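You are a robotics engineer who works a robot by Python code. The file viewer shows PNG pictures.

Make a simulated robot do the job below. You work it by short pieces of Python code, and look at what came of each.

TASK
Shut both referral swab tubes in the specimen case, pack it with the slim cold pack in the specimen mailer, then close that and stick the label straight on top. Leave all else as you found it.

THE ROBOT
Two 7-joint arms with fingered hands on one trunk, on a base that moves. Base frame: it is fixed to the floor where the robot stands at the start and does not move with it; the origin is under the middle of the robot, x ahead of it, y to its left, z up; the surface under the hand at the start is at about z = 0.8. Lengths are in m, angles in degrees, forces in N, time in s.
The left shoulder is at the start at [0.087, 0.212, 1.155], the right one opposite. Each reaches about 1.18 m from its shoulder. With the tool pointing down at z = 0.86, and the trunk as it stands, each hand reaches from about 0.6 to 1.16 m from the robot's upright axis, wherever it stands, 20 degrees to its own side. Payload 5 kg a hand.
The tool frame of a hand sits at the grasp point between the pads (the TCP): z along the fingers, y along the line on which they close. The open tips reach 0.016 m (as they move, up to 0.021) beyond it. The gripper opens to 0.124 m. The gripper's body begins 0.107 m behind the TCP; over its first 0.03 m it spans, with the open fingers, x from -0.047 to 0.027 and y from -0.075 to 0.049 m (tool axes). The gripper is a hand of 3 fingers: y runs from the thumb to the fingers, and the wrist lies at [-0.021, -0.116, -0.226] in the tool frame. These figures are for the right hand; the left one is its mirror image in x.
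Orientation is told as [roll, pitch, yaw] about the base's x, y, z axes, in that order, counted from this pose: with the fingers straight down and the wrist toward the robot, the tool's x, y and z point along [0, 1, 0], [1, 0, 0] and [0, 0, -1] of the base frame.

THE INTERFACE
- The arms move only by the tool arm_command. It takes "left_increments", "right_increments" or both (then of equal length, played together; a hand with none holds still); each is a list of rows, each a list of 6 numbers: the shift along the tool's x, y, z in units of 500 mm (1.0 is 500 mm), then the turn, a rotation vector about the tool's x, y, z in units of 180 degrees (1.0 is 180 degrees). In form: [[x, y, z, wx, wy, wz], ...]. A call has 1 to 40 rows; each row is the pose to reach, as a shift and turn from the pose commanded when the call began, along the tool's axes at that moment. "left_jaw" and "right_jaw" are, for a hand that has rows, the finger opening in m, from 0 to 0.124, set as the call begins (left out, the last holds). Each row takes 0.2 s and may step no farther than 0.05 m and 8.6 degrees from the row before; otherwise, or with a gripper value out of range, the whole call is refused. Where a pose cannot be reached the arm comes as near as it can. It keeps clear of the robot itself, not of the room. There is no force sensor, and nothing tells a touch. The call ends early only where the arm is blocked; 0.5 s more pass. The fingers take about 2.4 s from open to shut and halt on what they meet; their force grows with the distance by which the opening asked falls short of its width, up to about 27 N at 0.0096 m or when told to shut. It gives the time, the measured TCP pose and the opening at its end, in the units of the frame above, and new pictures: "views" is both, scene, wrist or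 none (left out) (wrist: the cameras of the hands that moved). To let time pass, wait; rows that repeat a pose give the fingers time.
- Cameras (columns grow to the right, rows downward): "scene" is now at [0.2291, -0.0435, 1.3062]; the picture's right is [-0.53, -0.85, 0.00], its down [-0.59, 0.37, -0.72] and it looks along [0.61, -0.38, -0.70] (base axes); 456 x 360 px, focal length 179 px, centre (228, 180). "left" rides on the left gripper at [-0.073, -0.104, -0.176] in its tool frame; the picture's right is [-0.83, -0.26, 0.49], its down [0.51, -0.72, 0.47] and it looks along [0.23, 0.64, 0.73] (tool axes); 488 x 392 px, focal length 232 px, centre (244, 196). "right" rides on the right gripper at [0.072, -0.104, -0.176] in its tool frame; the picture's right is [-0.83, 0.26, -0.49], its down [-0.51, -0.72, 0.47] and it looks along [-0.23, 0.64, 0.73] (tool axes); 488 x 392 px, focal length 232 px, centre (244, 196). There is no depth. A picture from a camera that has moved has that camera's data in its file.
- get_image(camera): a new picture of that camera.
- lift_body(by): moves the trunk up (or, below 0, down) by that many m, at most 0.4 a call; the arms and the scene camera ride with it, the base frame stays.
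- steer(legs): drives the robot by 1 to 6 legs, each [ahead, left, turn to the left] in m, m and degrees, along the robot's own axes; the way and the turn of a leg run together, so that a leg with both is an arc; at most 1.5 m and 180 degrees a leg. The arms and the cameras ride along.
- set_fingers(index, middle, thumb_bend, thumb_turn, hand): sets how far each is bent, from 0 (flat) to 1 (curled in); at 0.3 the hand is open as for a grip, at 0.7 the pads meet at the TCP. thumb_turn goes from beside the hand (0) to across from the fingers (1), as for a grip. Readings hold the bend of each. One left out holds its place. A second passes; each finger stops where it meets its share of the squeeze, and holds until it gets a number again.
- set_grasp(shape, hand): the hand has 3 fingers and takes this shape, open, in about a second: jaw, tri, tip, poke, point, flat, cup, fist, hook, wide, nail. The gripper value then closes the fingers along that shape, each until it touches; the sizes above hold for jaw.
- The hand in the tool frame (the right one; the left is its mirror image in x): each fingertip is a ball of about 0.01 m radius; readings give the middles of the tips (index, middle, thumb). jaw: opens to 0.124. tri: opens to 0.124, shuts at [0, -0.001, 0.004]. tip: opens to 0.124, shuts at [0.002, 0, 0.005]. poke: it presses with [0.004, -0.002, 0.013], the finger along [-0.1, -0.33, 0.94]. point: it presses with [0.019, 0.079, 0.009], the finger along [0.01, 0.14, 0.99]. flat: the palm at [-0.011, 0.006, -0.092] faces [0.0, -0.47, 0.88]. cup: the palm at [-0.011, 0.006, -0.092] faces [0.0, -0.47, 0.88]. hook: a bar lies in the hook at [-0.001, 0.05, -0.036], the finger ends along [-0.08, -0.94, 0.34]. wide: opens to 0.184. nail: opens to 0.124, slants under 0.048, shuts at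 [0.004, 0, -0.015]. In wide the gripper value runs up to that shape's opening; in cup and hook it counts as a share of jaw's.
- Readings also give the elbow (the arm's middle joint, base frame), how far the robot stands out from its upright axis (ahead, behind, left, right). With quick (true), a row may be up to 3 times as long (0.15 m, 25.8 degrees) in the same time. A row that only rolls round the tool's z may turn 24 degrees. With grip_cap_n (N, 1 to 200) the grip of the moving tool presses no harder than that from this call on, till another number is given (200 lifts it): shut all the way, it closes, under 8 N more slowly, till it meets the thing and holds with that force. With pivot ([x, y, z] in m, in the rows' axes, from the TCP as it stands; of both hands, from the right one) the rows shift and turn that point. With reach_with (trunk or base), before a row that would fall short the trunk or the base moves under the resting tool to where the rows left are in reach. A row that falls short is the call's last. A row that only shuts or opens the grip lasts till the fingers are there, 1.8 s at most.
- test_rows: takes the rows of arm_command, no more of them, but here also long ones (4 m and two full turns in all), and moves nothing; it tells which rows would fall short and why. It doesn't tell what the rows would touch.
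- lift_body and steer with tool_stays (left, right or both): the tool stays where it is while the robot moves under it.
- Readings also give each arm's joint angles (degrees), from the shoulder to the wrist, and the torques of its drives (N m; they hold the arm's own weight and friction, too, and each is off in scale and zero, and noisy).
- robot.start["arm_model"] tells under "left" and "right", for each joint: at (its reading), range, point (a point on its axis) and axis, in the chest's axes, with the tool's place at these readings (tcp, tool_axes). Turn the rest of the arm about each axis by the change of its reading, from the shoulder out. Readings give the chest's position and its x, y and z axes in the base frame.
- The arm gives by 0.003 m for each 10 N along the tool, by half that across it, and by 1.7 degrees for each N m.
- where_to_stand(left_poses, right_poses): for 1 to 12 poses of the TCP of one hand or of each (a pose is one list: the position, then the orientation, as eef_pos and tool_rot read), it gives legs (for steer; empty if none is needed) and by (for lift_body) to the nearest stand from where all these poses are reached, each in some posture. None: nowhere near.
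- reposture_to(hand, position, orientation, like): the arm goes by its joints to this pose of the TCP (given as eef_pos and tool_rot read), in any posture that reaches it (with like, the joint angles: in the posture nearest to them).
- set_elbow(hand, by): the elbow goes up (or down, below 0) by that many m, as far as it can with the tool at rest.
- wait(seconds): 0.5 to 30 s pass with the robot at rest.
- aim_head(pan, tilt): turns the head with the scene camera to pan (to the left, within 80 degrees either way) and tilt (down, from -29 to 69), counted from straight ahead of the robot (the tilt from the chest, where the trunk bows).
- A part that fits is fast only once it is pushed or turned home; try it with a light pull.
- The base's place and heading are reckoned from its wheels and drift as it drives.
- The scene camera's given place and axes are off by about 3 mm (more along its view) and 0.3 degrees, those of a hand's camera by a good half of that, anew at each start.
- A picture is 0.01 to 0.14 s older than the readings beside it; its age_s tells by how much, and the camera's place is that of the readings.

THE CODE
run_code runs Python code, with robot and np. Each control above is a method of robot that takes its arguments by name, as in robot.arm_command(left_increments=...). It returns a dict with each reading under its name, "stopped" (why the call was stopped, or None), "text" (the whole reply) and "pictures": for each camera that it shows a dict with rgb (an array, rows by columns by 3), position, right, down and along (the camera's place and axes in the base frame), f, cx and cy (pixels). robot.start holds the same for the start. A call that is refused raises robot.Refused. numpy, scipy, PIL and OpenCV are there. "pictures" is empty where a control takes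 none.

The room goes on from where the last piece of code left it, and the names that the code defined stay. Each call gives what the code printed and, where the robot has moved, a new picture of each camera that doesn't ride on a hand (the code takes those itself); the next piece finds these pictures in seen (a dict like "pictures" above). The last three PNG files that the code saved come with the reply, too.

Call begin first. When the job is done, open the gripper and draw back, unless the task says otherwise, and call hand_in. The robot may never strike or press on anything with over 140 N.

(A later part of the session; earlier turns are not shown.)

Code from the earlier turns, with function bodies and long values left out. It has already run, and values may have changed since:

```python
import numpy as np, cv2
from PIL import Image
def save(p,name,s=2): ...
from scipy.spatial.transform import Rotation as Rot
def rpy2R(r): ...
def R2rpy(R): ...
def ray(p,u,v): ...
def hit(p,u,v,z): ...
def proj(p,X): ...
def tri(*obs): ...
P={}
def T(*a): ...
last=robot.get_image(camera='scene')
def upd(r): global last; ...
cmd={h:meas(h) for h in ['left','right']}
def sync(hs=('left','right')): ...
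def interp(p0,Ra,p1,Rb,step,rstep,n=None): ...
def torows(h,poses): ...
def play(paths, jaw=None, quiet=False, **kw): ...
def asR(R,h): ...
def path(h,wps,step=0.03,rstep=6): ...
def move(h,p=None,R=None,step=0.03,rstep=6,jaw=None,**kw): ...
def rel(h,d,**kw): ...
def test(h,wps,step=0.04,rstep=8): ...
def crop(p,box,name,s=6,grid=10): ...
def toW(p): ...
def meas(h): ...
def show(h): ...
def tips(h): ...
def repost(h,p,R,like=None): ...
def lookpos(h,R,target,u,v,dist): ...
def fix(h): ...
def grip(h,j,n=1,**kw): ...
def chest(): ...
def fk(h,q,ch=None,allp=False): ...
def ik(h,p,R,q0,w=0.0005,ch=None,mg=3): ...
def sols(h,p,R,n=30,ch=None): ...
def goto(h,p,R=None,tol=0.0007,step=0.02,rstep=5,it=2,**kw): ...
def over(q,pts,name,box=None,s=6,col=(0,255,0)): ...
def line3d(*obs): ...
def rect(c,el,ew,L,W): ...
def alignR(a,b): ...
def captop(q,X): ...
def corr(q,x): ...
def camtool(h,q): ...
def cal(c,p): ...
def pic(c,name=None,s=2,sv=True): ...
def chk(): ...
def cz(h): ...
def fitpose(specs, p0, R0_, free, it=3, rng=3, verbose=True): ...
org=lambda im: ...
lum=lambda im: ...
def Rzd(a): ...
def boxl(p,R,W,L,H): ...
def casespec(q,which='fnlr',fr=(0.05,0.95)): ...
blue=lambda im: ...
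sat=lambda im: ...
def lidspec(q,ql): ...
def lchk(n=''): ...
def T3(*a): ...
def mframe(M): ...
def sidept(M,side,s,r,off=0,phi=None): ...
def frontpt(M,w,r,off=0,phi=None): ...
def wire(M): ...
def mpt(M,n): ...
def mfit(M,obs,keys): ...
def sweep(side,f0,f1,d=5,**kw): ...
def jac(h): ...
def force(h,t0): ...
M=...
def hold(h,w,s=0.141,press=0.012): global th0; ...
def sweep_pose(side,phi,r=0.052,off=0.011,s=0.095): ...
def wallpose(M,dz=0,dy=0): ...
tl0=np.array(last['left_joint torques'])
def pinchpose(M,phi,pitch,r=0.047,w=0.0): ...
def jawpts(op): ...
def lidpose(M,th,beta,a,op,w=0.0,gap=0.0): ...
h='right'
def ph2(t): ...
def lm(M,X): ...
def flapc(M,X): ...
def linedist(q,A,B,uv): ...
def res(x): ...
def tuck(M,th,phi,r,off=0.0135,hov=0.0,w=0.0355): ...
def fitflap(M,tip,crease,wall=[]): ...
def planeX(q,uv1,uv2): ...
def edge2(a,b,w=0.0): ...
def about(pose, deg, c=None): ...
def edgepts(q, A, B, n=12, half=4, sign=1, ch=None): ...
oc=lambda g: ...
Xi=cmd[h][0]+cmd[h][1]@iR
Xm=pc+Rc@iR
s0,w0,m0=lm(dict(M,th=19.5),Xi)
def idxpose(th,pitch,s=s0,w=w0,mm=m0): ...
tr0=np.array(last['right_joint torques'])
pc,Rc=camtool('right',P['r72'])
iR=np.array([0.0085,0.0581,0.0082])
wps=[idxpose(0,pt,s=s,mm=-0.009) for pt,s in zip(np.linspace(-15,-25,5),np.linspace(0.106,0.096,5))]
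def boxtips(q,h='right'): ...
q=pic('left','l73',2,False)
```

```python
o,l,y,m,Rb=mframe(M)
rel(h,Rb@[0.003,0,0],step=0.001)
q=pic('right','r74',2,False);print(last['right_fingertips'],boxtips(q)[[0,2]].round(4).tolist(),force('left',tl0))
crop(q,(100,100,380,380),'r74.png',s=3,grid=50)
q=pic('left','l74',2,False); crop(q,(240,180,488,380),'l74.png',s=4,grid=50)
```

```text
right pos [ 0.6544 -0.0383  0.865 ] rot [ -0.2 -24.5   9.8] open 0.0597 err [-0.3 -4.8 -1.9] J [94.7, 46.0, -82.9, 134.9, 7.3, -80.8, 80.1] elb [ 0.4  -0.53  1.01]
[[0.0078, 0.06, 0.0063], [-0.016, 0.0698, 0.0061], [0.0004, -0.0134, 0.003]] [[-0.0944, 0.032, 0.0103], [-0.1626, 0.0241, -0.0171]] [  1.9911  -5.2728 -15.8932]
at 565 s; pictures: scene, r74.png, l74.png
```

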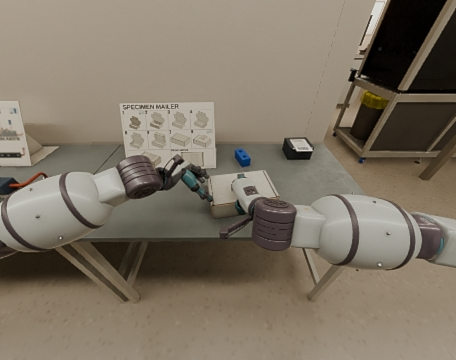

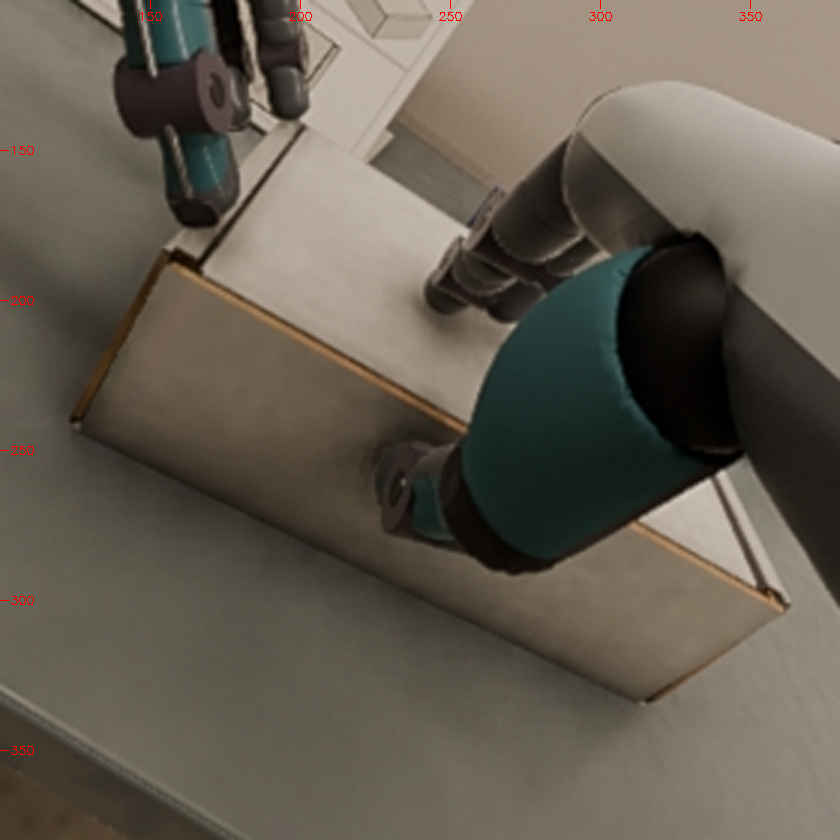

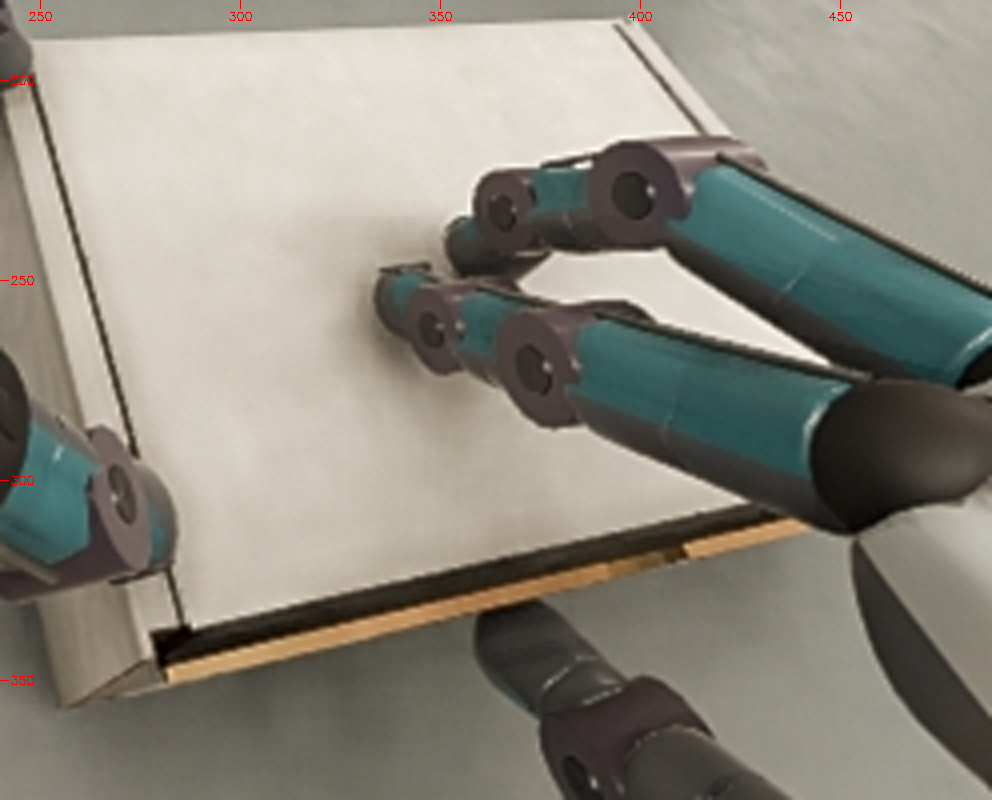

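```python
r=upd(robot.set_fingers(thumb_bend=0.5,hand='right'))
q=pic('left','l75a',2,False); crop(q,(240,180,488,380),'l75a.png',s=4,grid=50)
rel(h,[0,0,0.008],step=0.002)
upd(robot.wait(seconds=0.5))
q=pic('right','r75',2,False);print(last['right_fingertips'],boxtips(q)[[0,2]].round(4).tolist(),force('left',tl0))
crop(q,(100,100,380,380),'r75.png',s=3,grid=50)
q=pic('left','l75',2,False); crop(q,(240,180,488,380),'l75.png',s=4,grid=50)
```

```text
right pos [ 0.6542 -0.0356  0.8747] rot [ -0.1 -24.6   9.7] open 0.0869 err [-0.4 -2.1 -0.2] J [95.2, 45.7, -82.3, 135.1, 8.2, -81.4, 79.7] elb [ 0.41 -0.53  1.01]
[[0.0078, 0.06, 0.0063], [-0.016, 0.0698, 0.0061], [-0.0029, -0.0407, 0.0027]] [[-0.092, 0.0337, 0.0181], [-0.185, 0.0226, -0.0205]] [  1.3746  -4.3648 -15.7407]
at 568 s; pictures: scene, l75a.png, r75.png, l75.png
```

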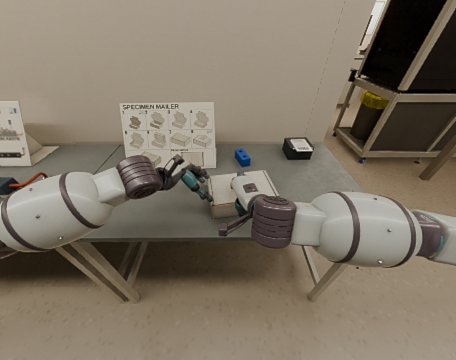

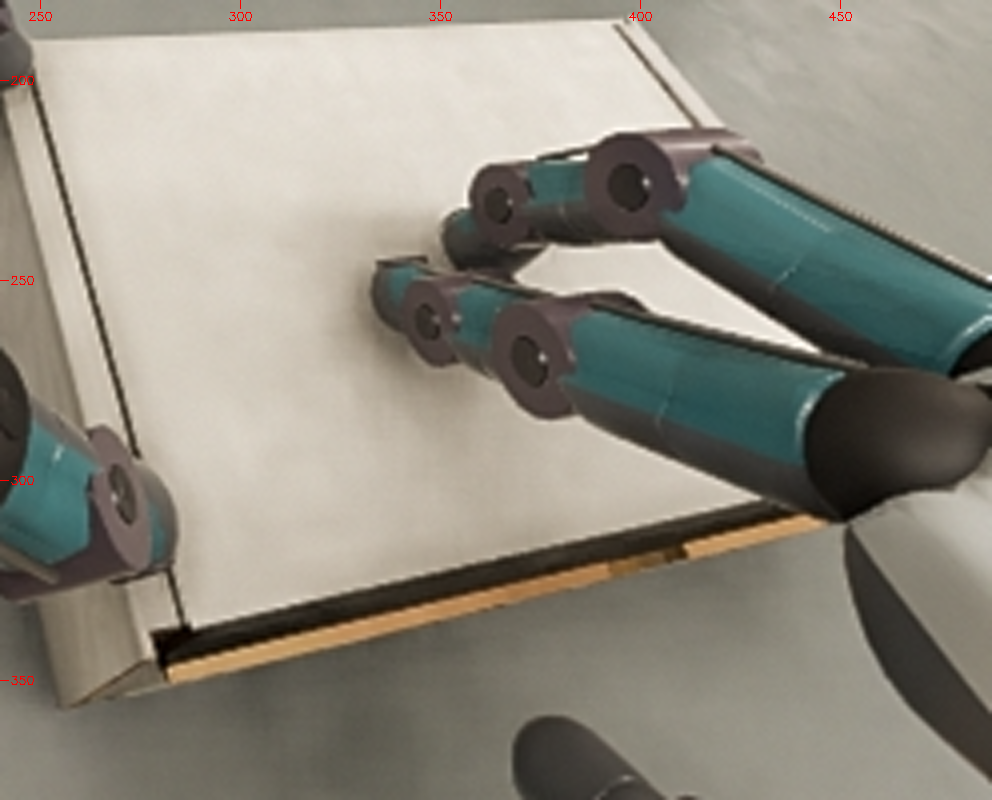

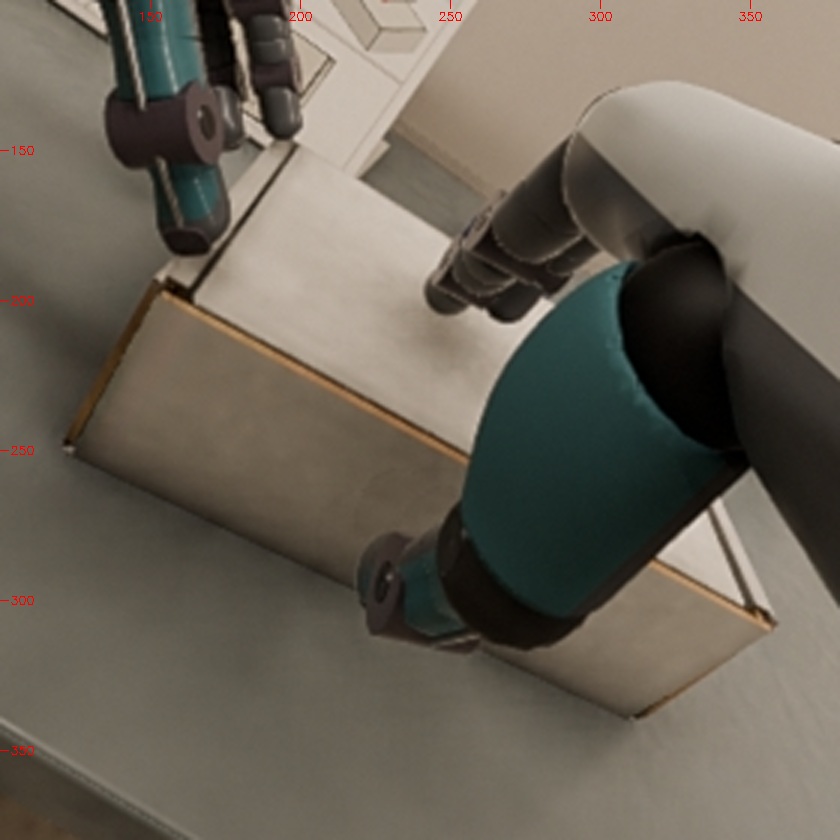

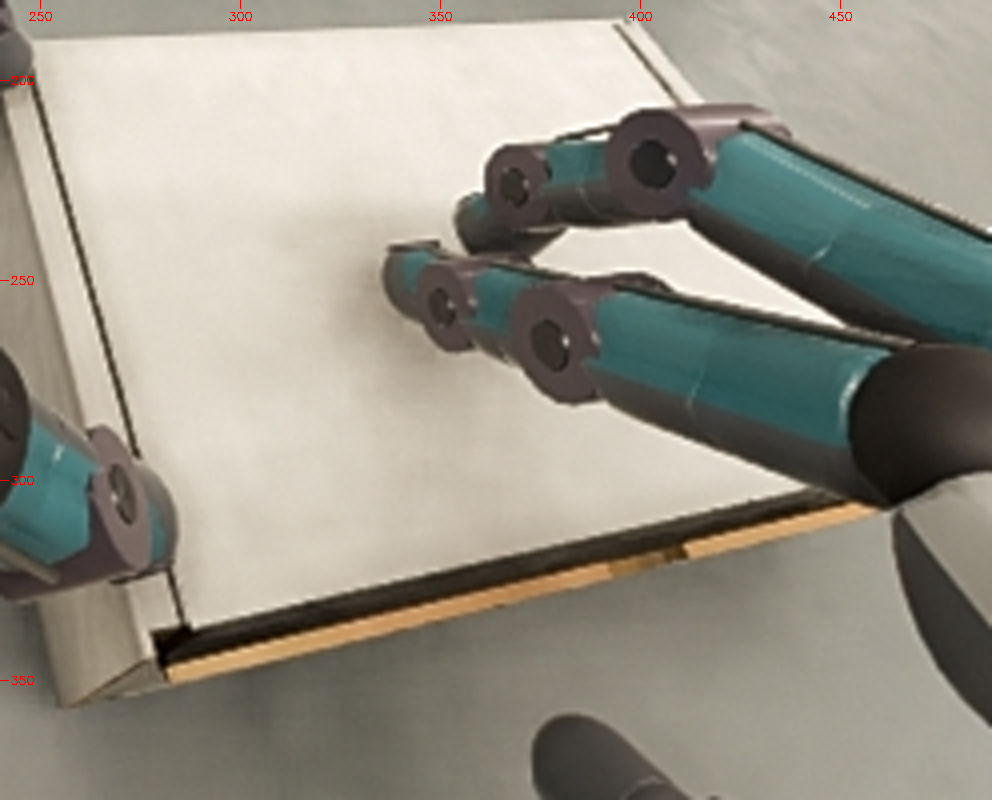

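```python
rel('left',[0,0,0.010],step=0.003,quiet=True); rel('left',[-0.003,0.015,0.03],step=0.01)
fix('left')
rel('right',[0,0,0.04],step=0.015)
upd(robot.wait(seconds=1))
q=pic('right','r76',2)
q=pic('left','l76',2)
q=pic('scene','s76',2,False); crop(q,(190,130,300,230),'s76.png',s=8)
```

```text
left pos [0.7092 0.0908 0.9184] rot [-39.9   3.8  12.5] open 0.097 err [ 0.1 -1.4 -0.2] J [86.4, 56.0, -58.6, 124.3, 47.0, -59.2, 94.1] elb [0.33 0.59 1.01]
right pos [ 0.6575 -0.0364  0.9157] rot [ -0.  -24.5   9.7] open 0.0869 err [ 2.9 -3.   0.8] J [98.3, 45.6, -79.5, 136.5, 13.4, -83.6, 78.2] elb [ 0.41 -0.53  1.03]
at 574 s; pictures: scene, r76.png, l76.png, s76.png
```

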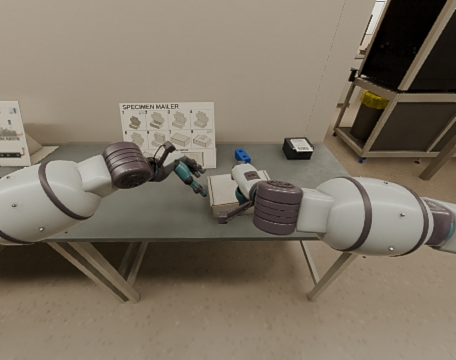

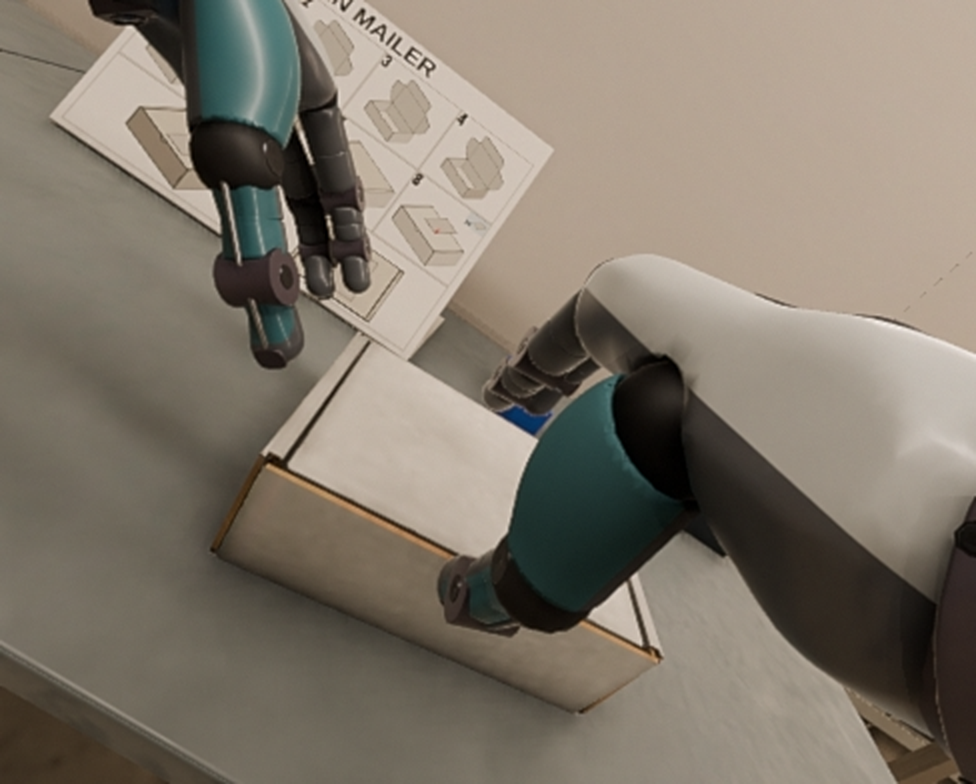

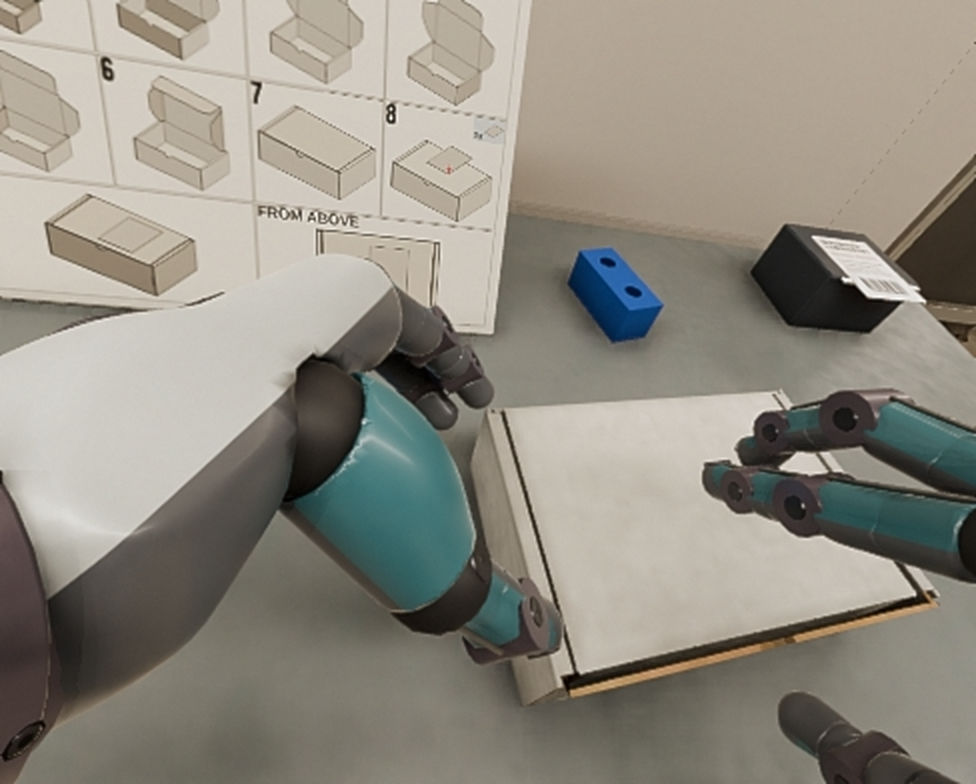

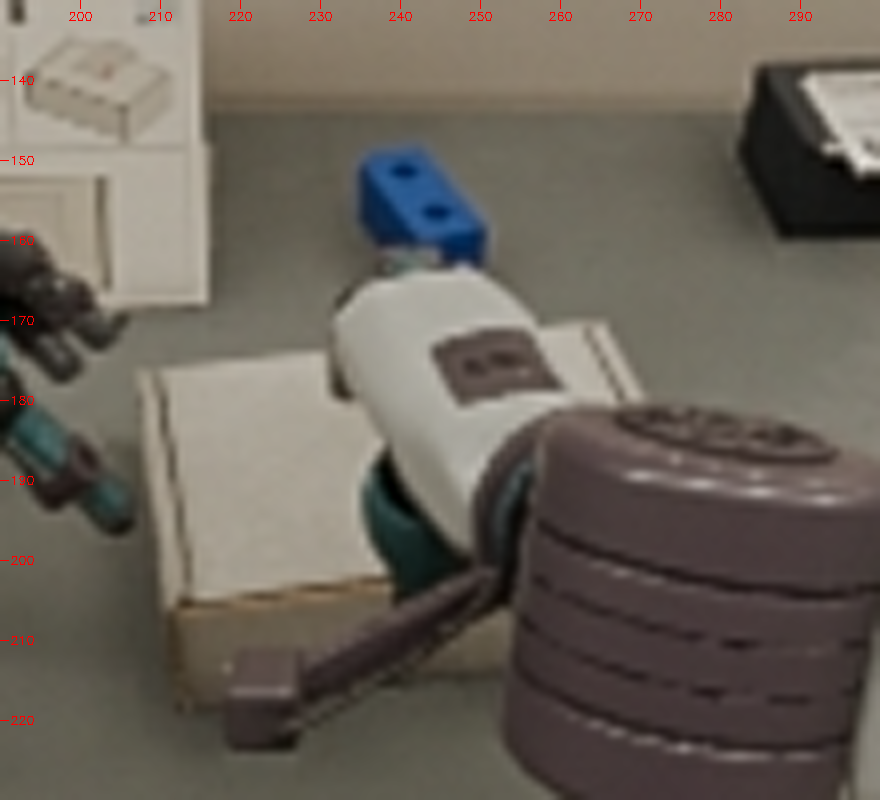

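```python
crop(P['l76'],(225,180,488,365),'a.png',s=4,grid=20)
crop(P['r76'],(95,155,345,365),'b.png',s=4,grid=20)
obs=[(P['l76'],'BLt',243,205),(P['l76'],'BRt',391.5,195),(P['l76'],'FLb',262,352.5),(P['r76'],'BLt',181,167),(P['r76'],'FLb',105.5,275.5),(P['r76'],'FRb',290,356.5)]
M=mfit(M,obs,['x','y','yaw'])
over(P['l76'],wire(M)[-2:]+wire(M)[:1],'c.png',box=(225,180,488,365),s=4)
```

```text
{'x': 0.809, 'y': -0.0358, 'z': 0.875, 'yaw': 10.1374, 'th': 0.0, 'R': 94.0, 'L': 97.0, 'F': 90.0} [ 0.7 -1.8 -3.5 -1.6 -0.3 -0.3 -0.2  0.6  0.   4.5 -2.3  2.7]
at 574 s; pictures: a.png, b.png, c.png
```

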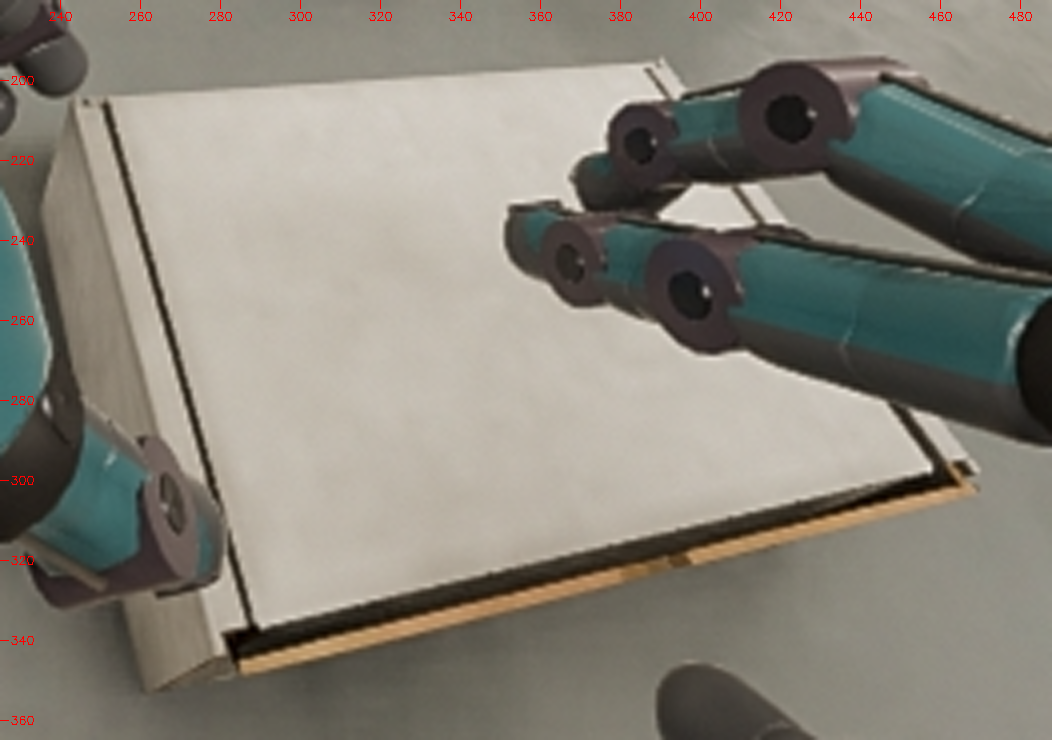

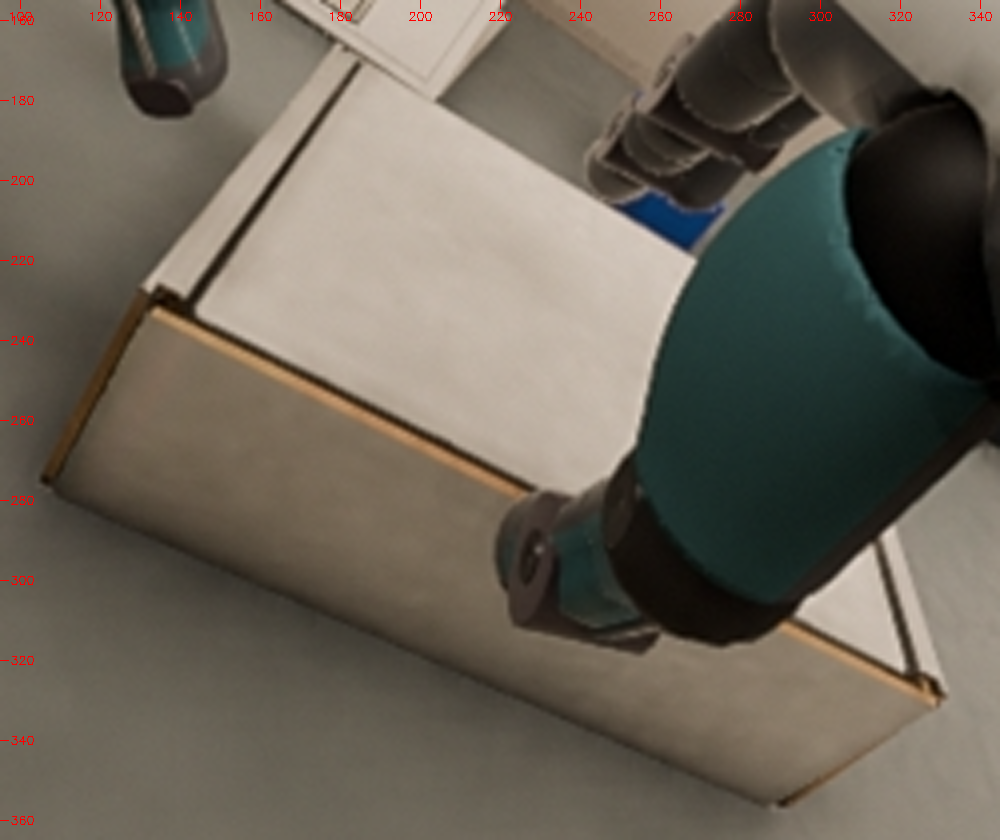

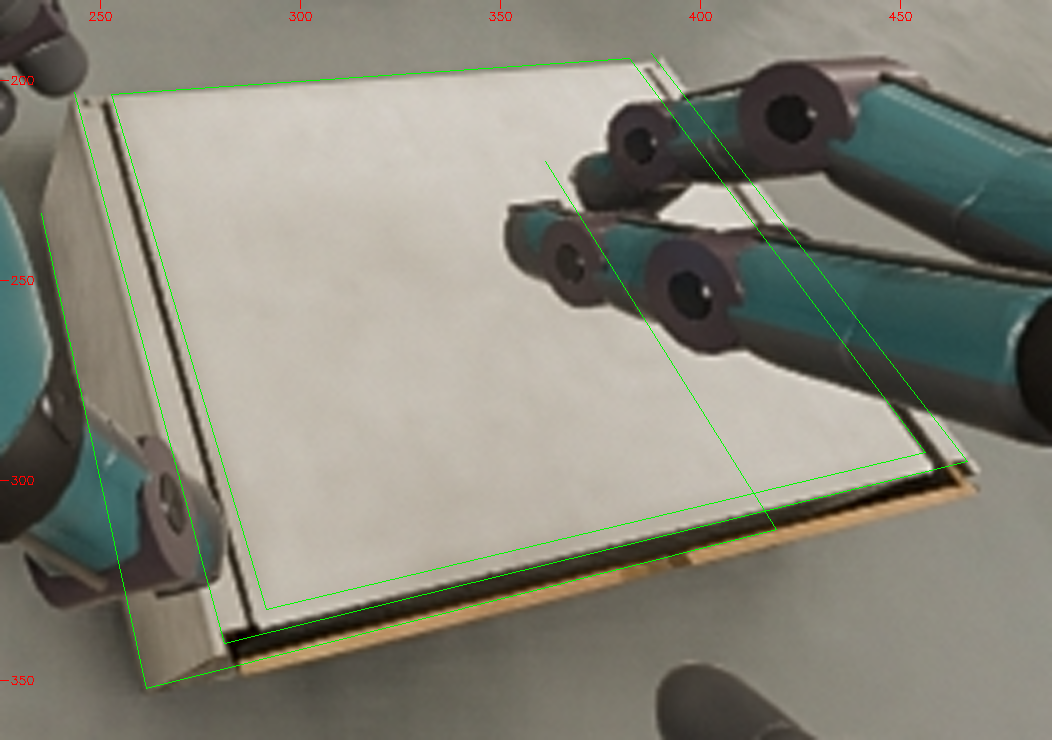

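```python
o,l,y,m,Rb=mframe(M)
grip('right',0.032,4,grip_cap_n=200); grip('left',0.04,4,grip_cap_n=200)
ftL=np.array(last['left_fingertips']);ftR=np.array(last['right_fingertips'])
RL=Rb@rpy2R([0,35,0])@Rot.from_rotvec([0,0,0]).as_matrix()
RL=Rb@Rot.from_euler('x',-22,degrees=True).as_matrix()@rpy2R([0,35,0])
RR=Rb@rpy2R([0,-35,0])
pL=o+Rb@[0.0015+0.0095+0.006,0.042,-0.014]-RL@(ftL[0]+ftL[1])/2
pR=o+Rb@[-0.1535-0.005-0.011-0.006,0.036,-0.015]-RR@ftR[2]
print('L',((pL+ftL@RL.T-o)@Rb).round(4),'\nR',((pR+ftR@RR.T-o)@Rb).round(4))
wl=[(cmd['left'][0]+[0,0,0.03],None),(pL+[0,0,0.05],RL),(pL,RL)]
print(test('left',wl)['text'][:80])
wr=[(pR+[0,0,0.04],RR),(pR,RR)]
print(test('right',wr)['text'][:80])
```

```text
right open 0.0307 jaw [0.59, 0.6, 0.6, 1.0] [[0.0084, 0.0262, 0.0046], [-0.0152, 0.026, 0.0058], [-0.0001, -0.0264, 0.0047]]
left open 0.0409 jaw [0.57, 0.57, 0.57, 1.0] [[-0.0089, 0.03, 0.0052], [0.0146, 0.0309, 0.0051], [-0.0003, -0.0311, 0.0027]]
L [[ 0.0166  0.0312 -0.0094]
 [ 0.0174  0.0528 -0.0186]
 [-0.032   0.0531  0.0218]] 
R [[-0.1325  0.0445  0.0153]
 [-0.1319  0.0209  0.0142]
 [-0.1755  0.036  -0.015 ]]
every row is in reach
left fingertips at the last pose, as now bent (base frame): [[0.78, -0.254, 0.867], [0.783, -0.232, 0.857], [0.735, -0.226, 0.897]]
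every row is in reach
left fingertips at the last pose, as now bent (base frame)
every row is in reach
right fingertips at the last pose, as now bent (base frame): [[0.633, -0.225, 0.889], [0.629, -0.248, 0.889], [0.588, -0.227, 0.86]]
every row is in reach
right fingertips at the last pose, as now bent (base frame
at 579 s; pictures: scene
```

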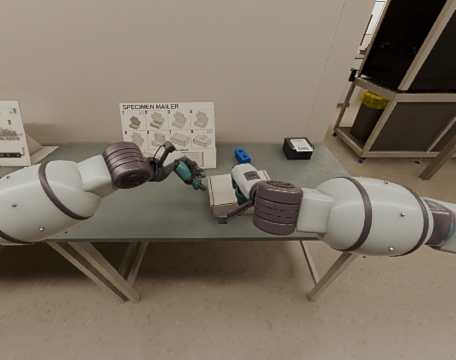

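```python
fix('right');fix('left')
play({'right':path('right',wr[:1],0.015,4),'left':path('left',wl[:2],0.02,5)})
goto('right',pR,RR,step=0.012)
fix('left');goto('left',pL,RL,step=0.012)
q=pic('right','r77',2);print(boxtips(q).round(4))
q=pic('left','l77',2);print(boxtips(q,'left').round(4))
```

```text
right pos [ 0.6487 -0.0293  0.9185] rot [  0.1 -35.3   9.6] open 0.0307 err [ 0.2 -1.5 -0.5] J [94.6, 45.9, -83.1, 139.2, -3.8, -83.6, 82.1] elb [ 0.41 -0.53  1.  ]
left pos [0.7969 0.0109 0.9317] rot [-26.5  32.1  -4.6] open 0.0411 err [ 1.2  0.8 -0.5] J [105.1, 30.7, -64.7, 84.2, 83.2, -84.4, 59.5] elb [0.5  0.43 1.06]
right pos [ 0.6487 -0.0294  0.8788] rot [  0.1 -34.8  10.1] open 0.0307 err [ 0.2 -1.6 -0.2] J [91.5, 46.0, -85.3, 136.9, -8.1, -80.7, 83.6] elb [ 0.39 -0.53  0.99]
left pos [0.7944 0.0087 0.8821] rot [-26.4  32.   -4.5] open 0.0411 err [-1.3 -1.4 -0.1] J [102.3, 31.0, -66.5, 84.3, 81.3, -80.7, 58.9] elb [0.49 0.43 1.04]
[[-0.132   0.0445  0.0148]
 [-0.1314  0.0209  0.0136]
 [-0.1751  0.0361 -0.0154]]
[[ 0.0166  0.0313 -0.0094]
 [ 0.0173  0.0529 -0.0187]
 [-0.0321  0.0532  0.0216]]
at 586 s; pictures: scene, r77.png, l77.png
```

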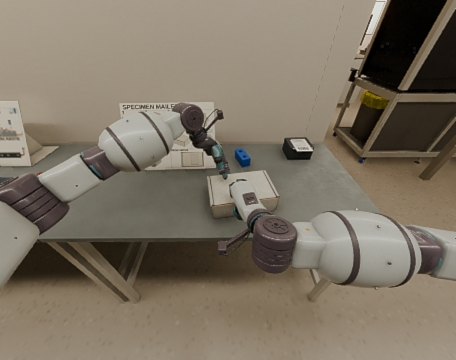

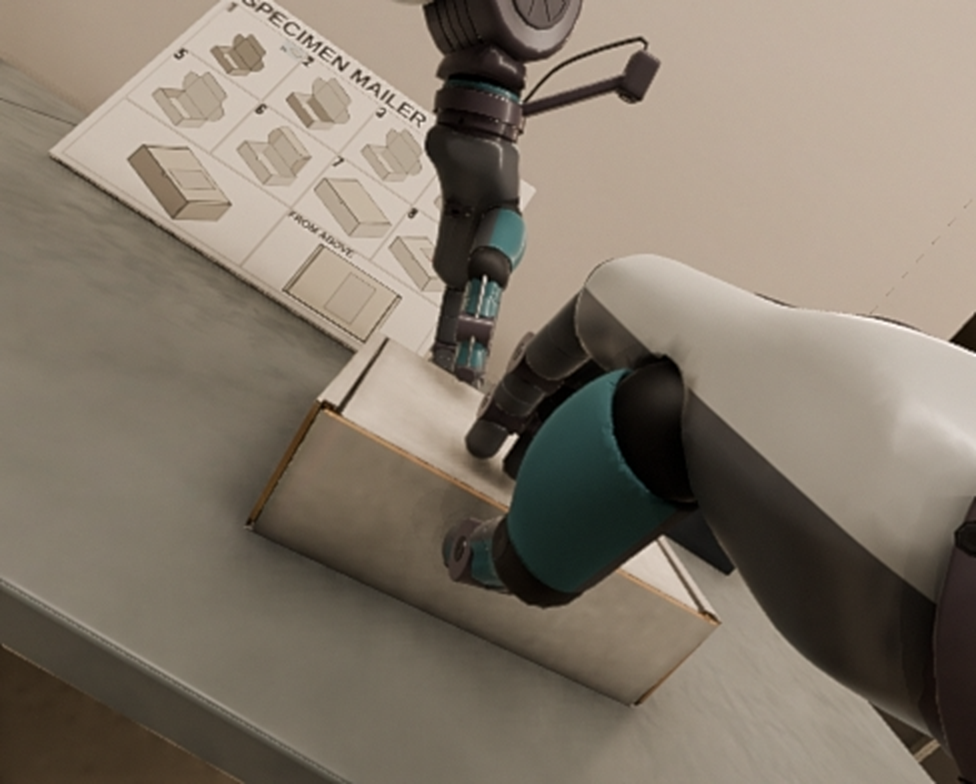

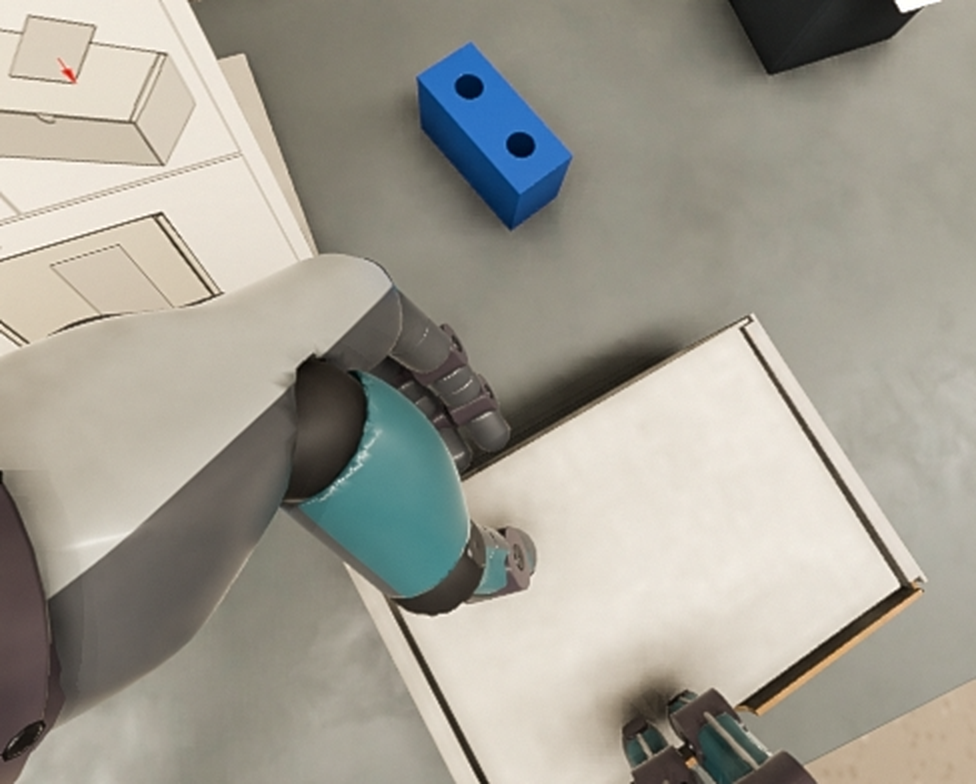

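```python
tl1=np.array(last['left_joint torques']);tr1=np.array(last['right_joint torques'])
def both(dl,dr,step=0.002):
    play({'left':path('left',[(cmd['left'][0]+Rb@np.array(dl),None)],step),'right':path('right',[(cmd['right'][0]+Rb@np.array(dr),None)],step)},quiet=True)
ims=[cv2.resize(P['l77']['rgb'][270:330,420:480].astype(np.uint8),None,fx=5,fy=5,interpolation=cv2.INTER_CUBIC)]
for d in (0.007,0.003,0.003):
    both([-d,0,0],[d,0,0])
    ql=pic('left','l78',2,False);qr=pic('right','r78',2,False)
    print(d,boxtips(ql,'left')[0].round(4),boxtips(qr)[2].round(4),force('left',tl1).round(1),force('right',tr1).round(1))
    ims.append(cv2.resize(ql['rgb'][270:330,420:480].astype(np.uint8),None,fx=5,fy=5,interpolation=cv2.INTER_CUBIC))
Image.fromarray(np.hstack(ims)).save('a.png');save(qr,'r78.png',2);save(ql,'l78.png',2)
```

```text
0.007 [ 0.011   0.032  -0.0099] [-0.1675  0.0375 -0.014 ] [-0.5 -0.4 -1.2] [ 0.6  0.2 -0.3]
0.003 [ 0.0098  0.0308 -0.0087] [-0.1679  0.036  -0.0144] [-2.9 -1.5 -0.9] [ 1.8  0.8 -0.3]
0.003 [ 0.0062  0.0319 -0.0099] [-0.1666  0.0368 -0.0147] [-6.7 -3.  -0.8] [ 6.2  2.5 -0.6]
at 589 s; pictures: scene, a.png, r78.png, l78.png
```

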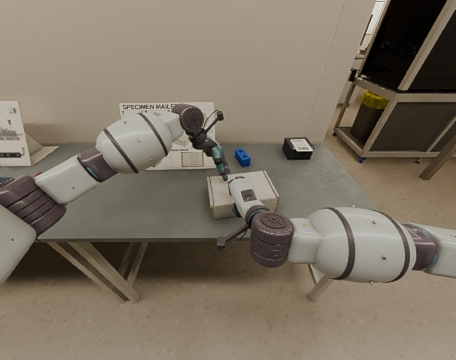

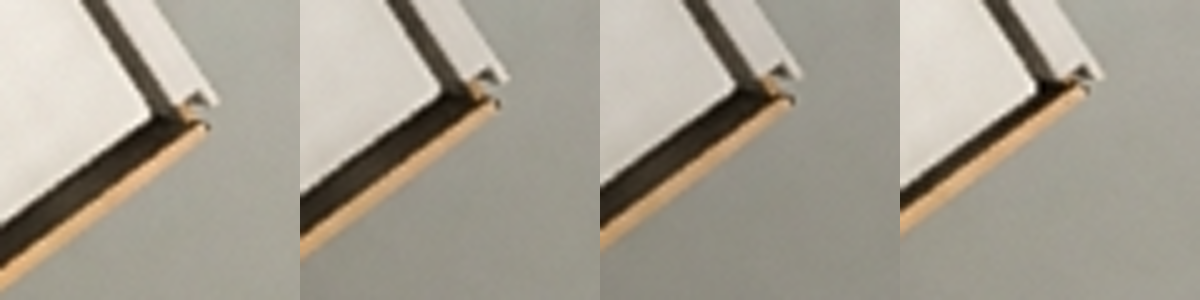

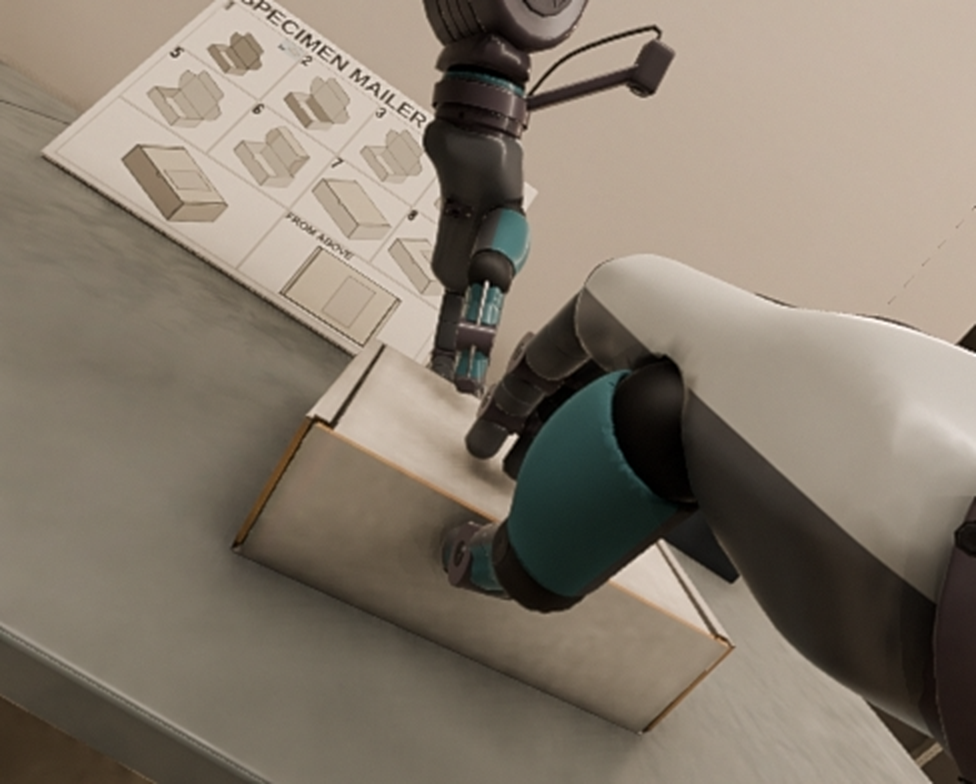

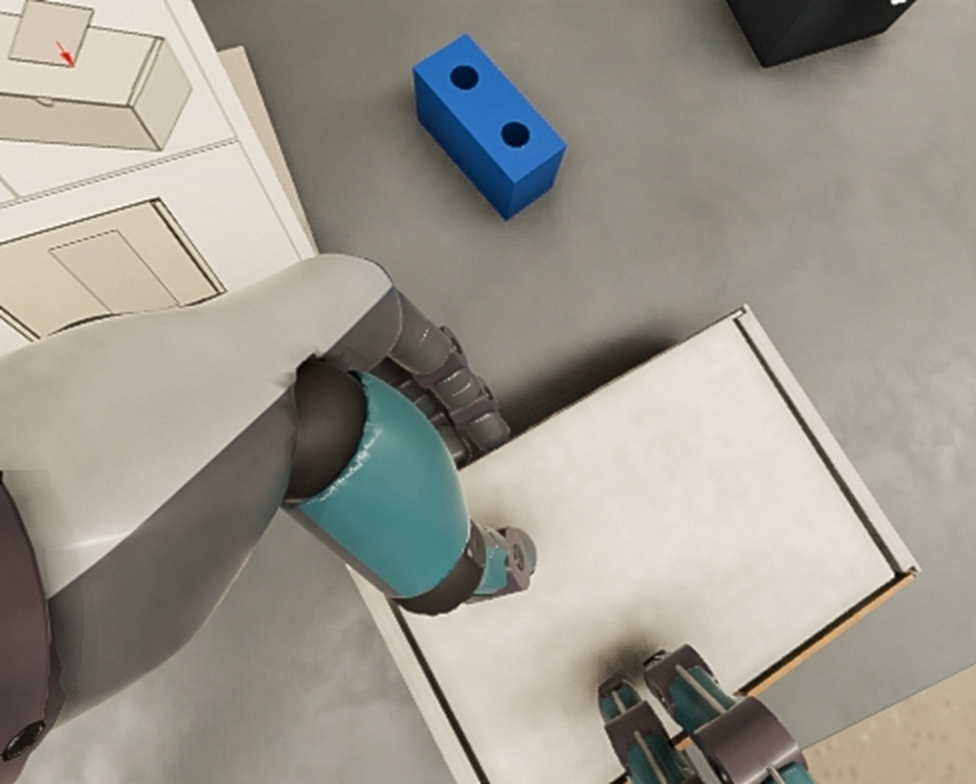

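```python
both([-0.001,0,0],[0.001,0,0])
ql=pic('left','l79',2,False);ims=ims[-1:]+[cv2.resize(ql['rgb'][260:320,420:480].astype(np.uint8),None,fx=5,fy=5,interpolation=cv2.INTER_CUBIC)]
print(force('left',tl1).round(1),force('right',tr1).round(1))
both([0.001,0,0],[-0.001,0,0])
c0=o+Rb@[-0.076-0.002,0,0];c1=np.array([0.730,-0.036,0.875])
def xf(pose,s):
    Q=Rzd(-M['yaw']*s);return c0+(c1-c0)*s+Q@(pose[0]-c0),Q@pose[1]
W={hh:[xf(cmd[hh],s) for s in np.linspace(0,1,11)[1:]] for hh in ('left','right')}
print([test(hh,W[hh])['text'][:30] for hh in W])
play(W)
M.update(x=c1[0]+0.076,y=c1[1],yaw=0.0);o,l,y,m,Rb=mframe(M)
both([0.016,0,0],[-0.016,0,0],step=0.004)
ql=pic('left','l80',2);qr=pic('right','r80',2)
ims.append(cv2.resize(ql['rgb'][280:340,420:480].astype(np.uint8),None,fx=5,fy=5,interpolation=cv2.INTER_CUBIC))
Image.fromarray(np.hstack(ims)).save('a.png')
```

```text
[-8.  -3.6  0.5] [7.3 1.7 0. ]
every row is in reach
left fingertips at the last pose, as now bent (base frame): [[0.77, -0.254, 0.866], [0.778, -0.233, 0.856], [0.731, -0.219, 0.896]]
every row is in reach
right fingertips at the last pose, as now bent (base frame): [[0.657, -0.205, 0.89], [0.65, -0.227, 0.89], [0.613, -0.199, 0.86]]
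['every row is in reach\nleft fin', 'every row is in reach\nright fi']
left pos [0.7933 0.0129 0.8821] rot [-26.1  31.7 -14.3] open 0.0404 err [ 3.3  1.4 -0.1] J [102.9, 29.3, -66.1, 80.9, 84.1, -83.1, 47.3] elb [0.5  0.42 1.04]
right pos [ 0.6631 -0.0017  0.8786] rot [ -0.5 -34.8   0.6] open 0.0319 err [-1.4 -1.8 -0.4] J [91.4, 36.1, -84.5, 133.0, -9.3, -95.8, 84.1] elb [ 0.44 -0.47  0.96]
at 594 s; pictures: scene, l80.png, r80.png, a.png
```

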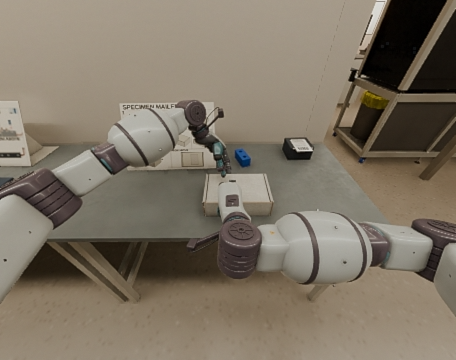

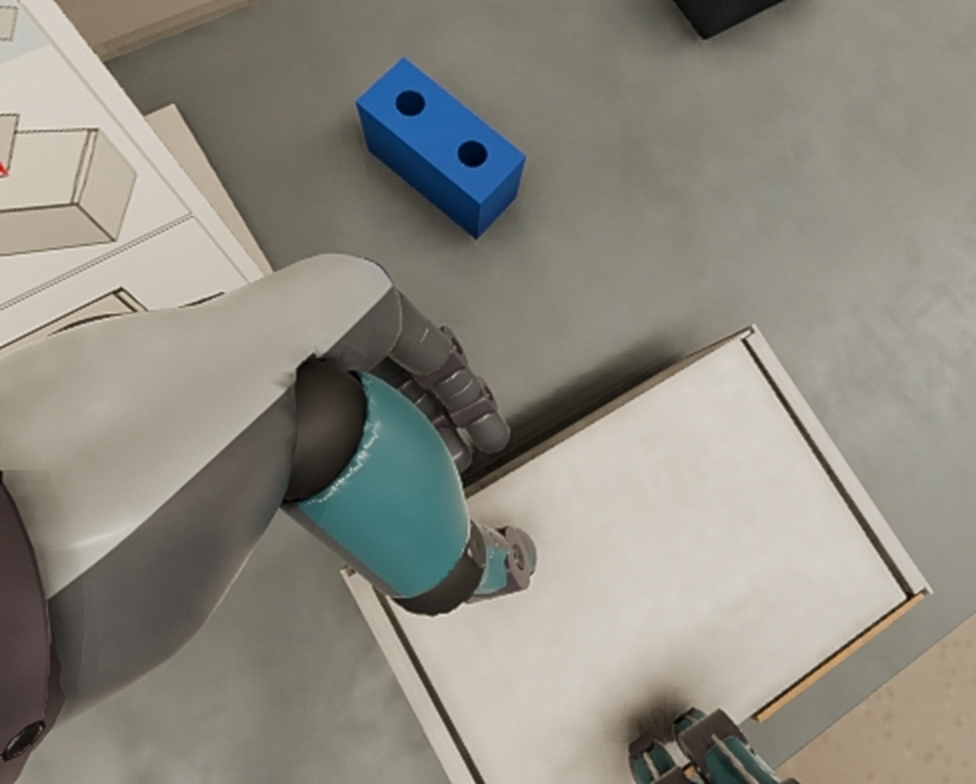

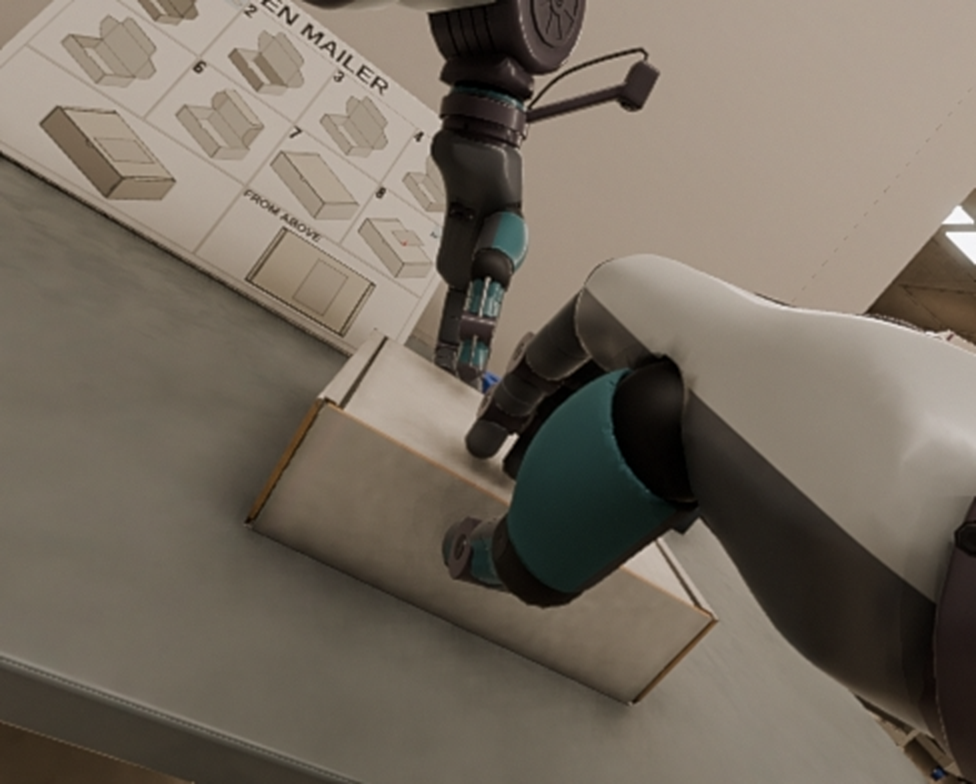

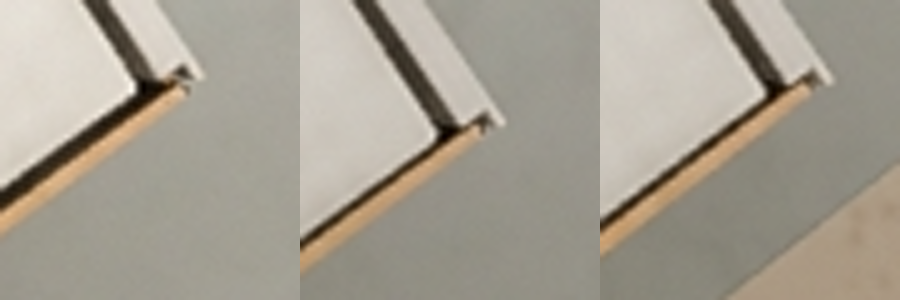

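```python
play({'left':path('left',[(cmd['left'][0]+[0,0,0.06],None),([0.76,0.16,1.0],rpy2R([-15,0,0]))],0.025,6),
      'right':path('right',[(cmd['right'][0]+[0,0,0.08],None),([0.72,-0.2,0.99],rpy2R([0,-30,0]))],0.025,6)})
Rv=rpy2R([0,-30,0])
wps=[([0.93,-0.40,0.96],Rv)]
print(test('right',wps)['text'][:50])
move('right',*wps[0],step=0.035,jaw=0.08)
q=pic('right','r81',2)
q=pic('left','l81',2)
```

```text
left pos [0.7608 0.1583 1.0004] rot [-15.3  -0.1   0.1] open 0.0399 err [ 0.8 -1.7  0.4] J [105.3, 53.6, -63.3, 114.0, 61.8, -74.3, 62.8] elb [0.39 0.58 1.09]
right pos [ 0.7222 -0.2002  0.9921] rot [ -0.2 -30.1   0.3] open 0.0297 err [ 2.2 -0.2  2.1] J [98.3, 62.5, -68.9, 134.3, 18.5, -74.2, 74.5] elb [ 0.32 -0.62  1.08]
every row is in reach
right fingertips at the last pose, as now bent (base frame): [[0.788, -0.667, 0.97], [0.781, -0.689, 0.97], [0.742, -0.661, 0.945]]
every row is in reach
right fingertips at the last
right pos [ 0.9315 -0.4004  0.9615] rot [ -0.2 -30.1   0.3] open 0.081 err [ 1.5 -0.4  1.5] J [102.2, 63.0, -71.1, 96.0, 32.1, -39.3, 54.9] elb [ 0.32 -0.62  1.09]
at 600 s; pictures: scene, r81.png, l81.png
```

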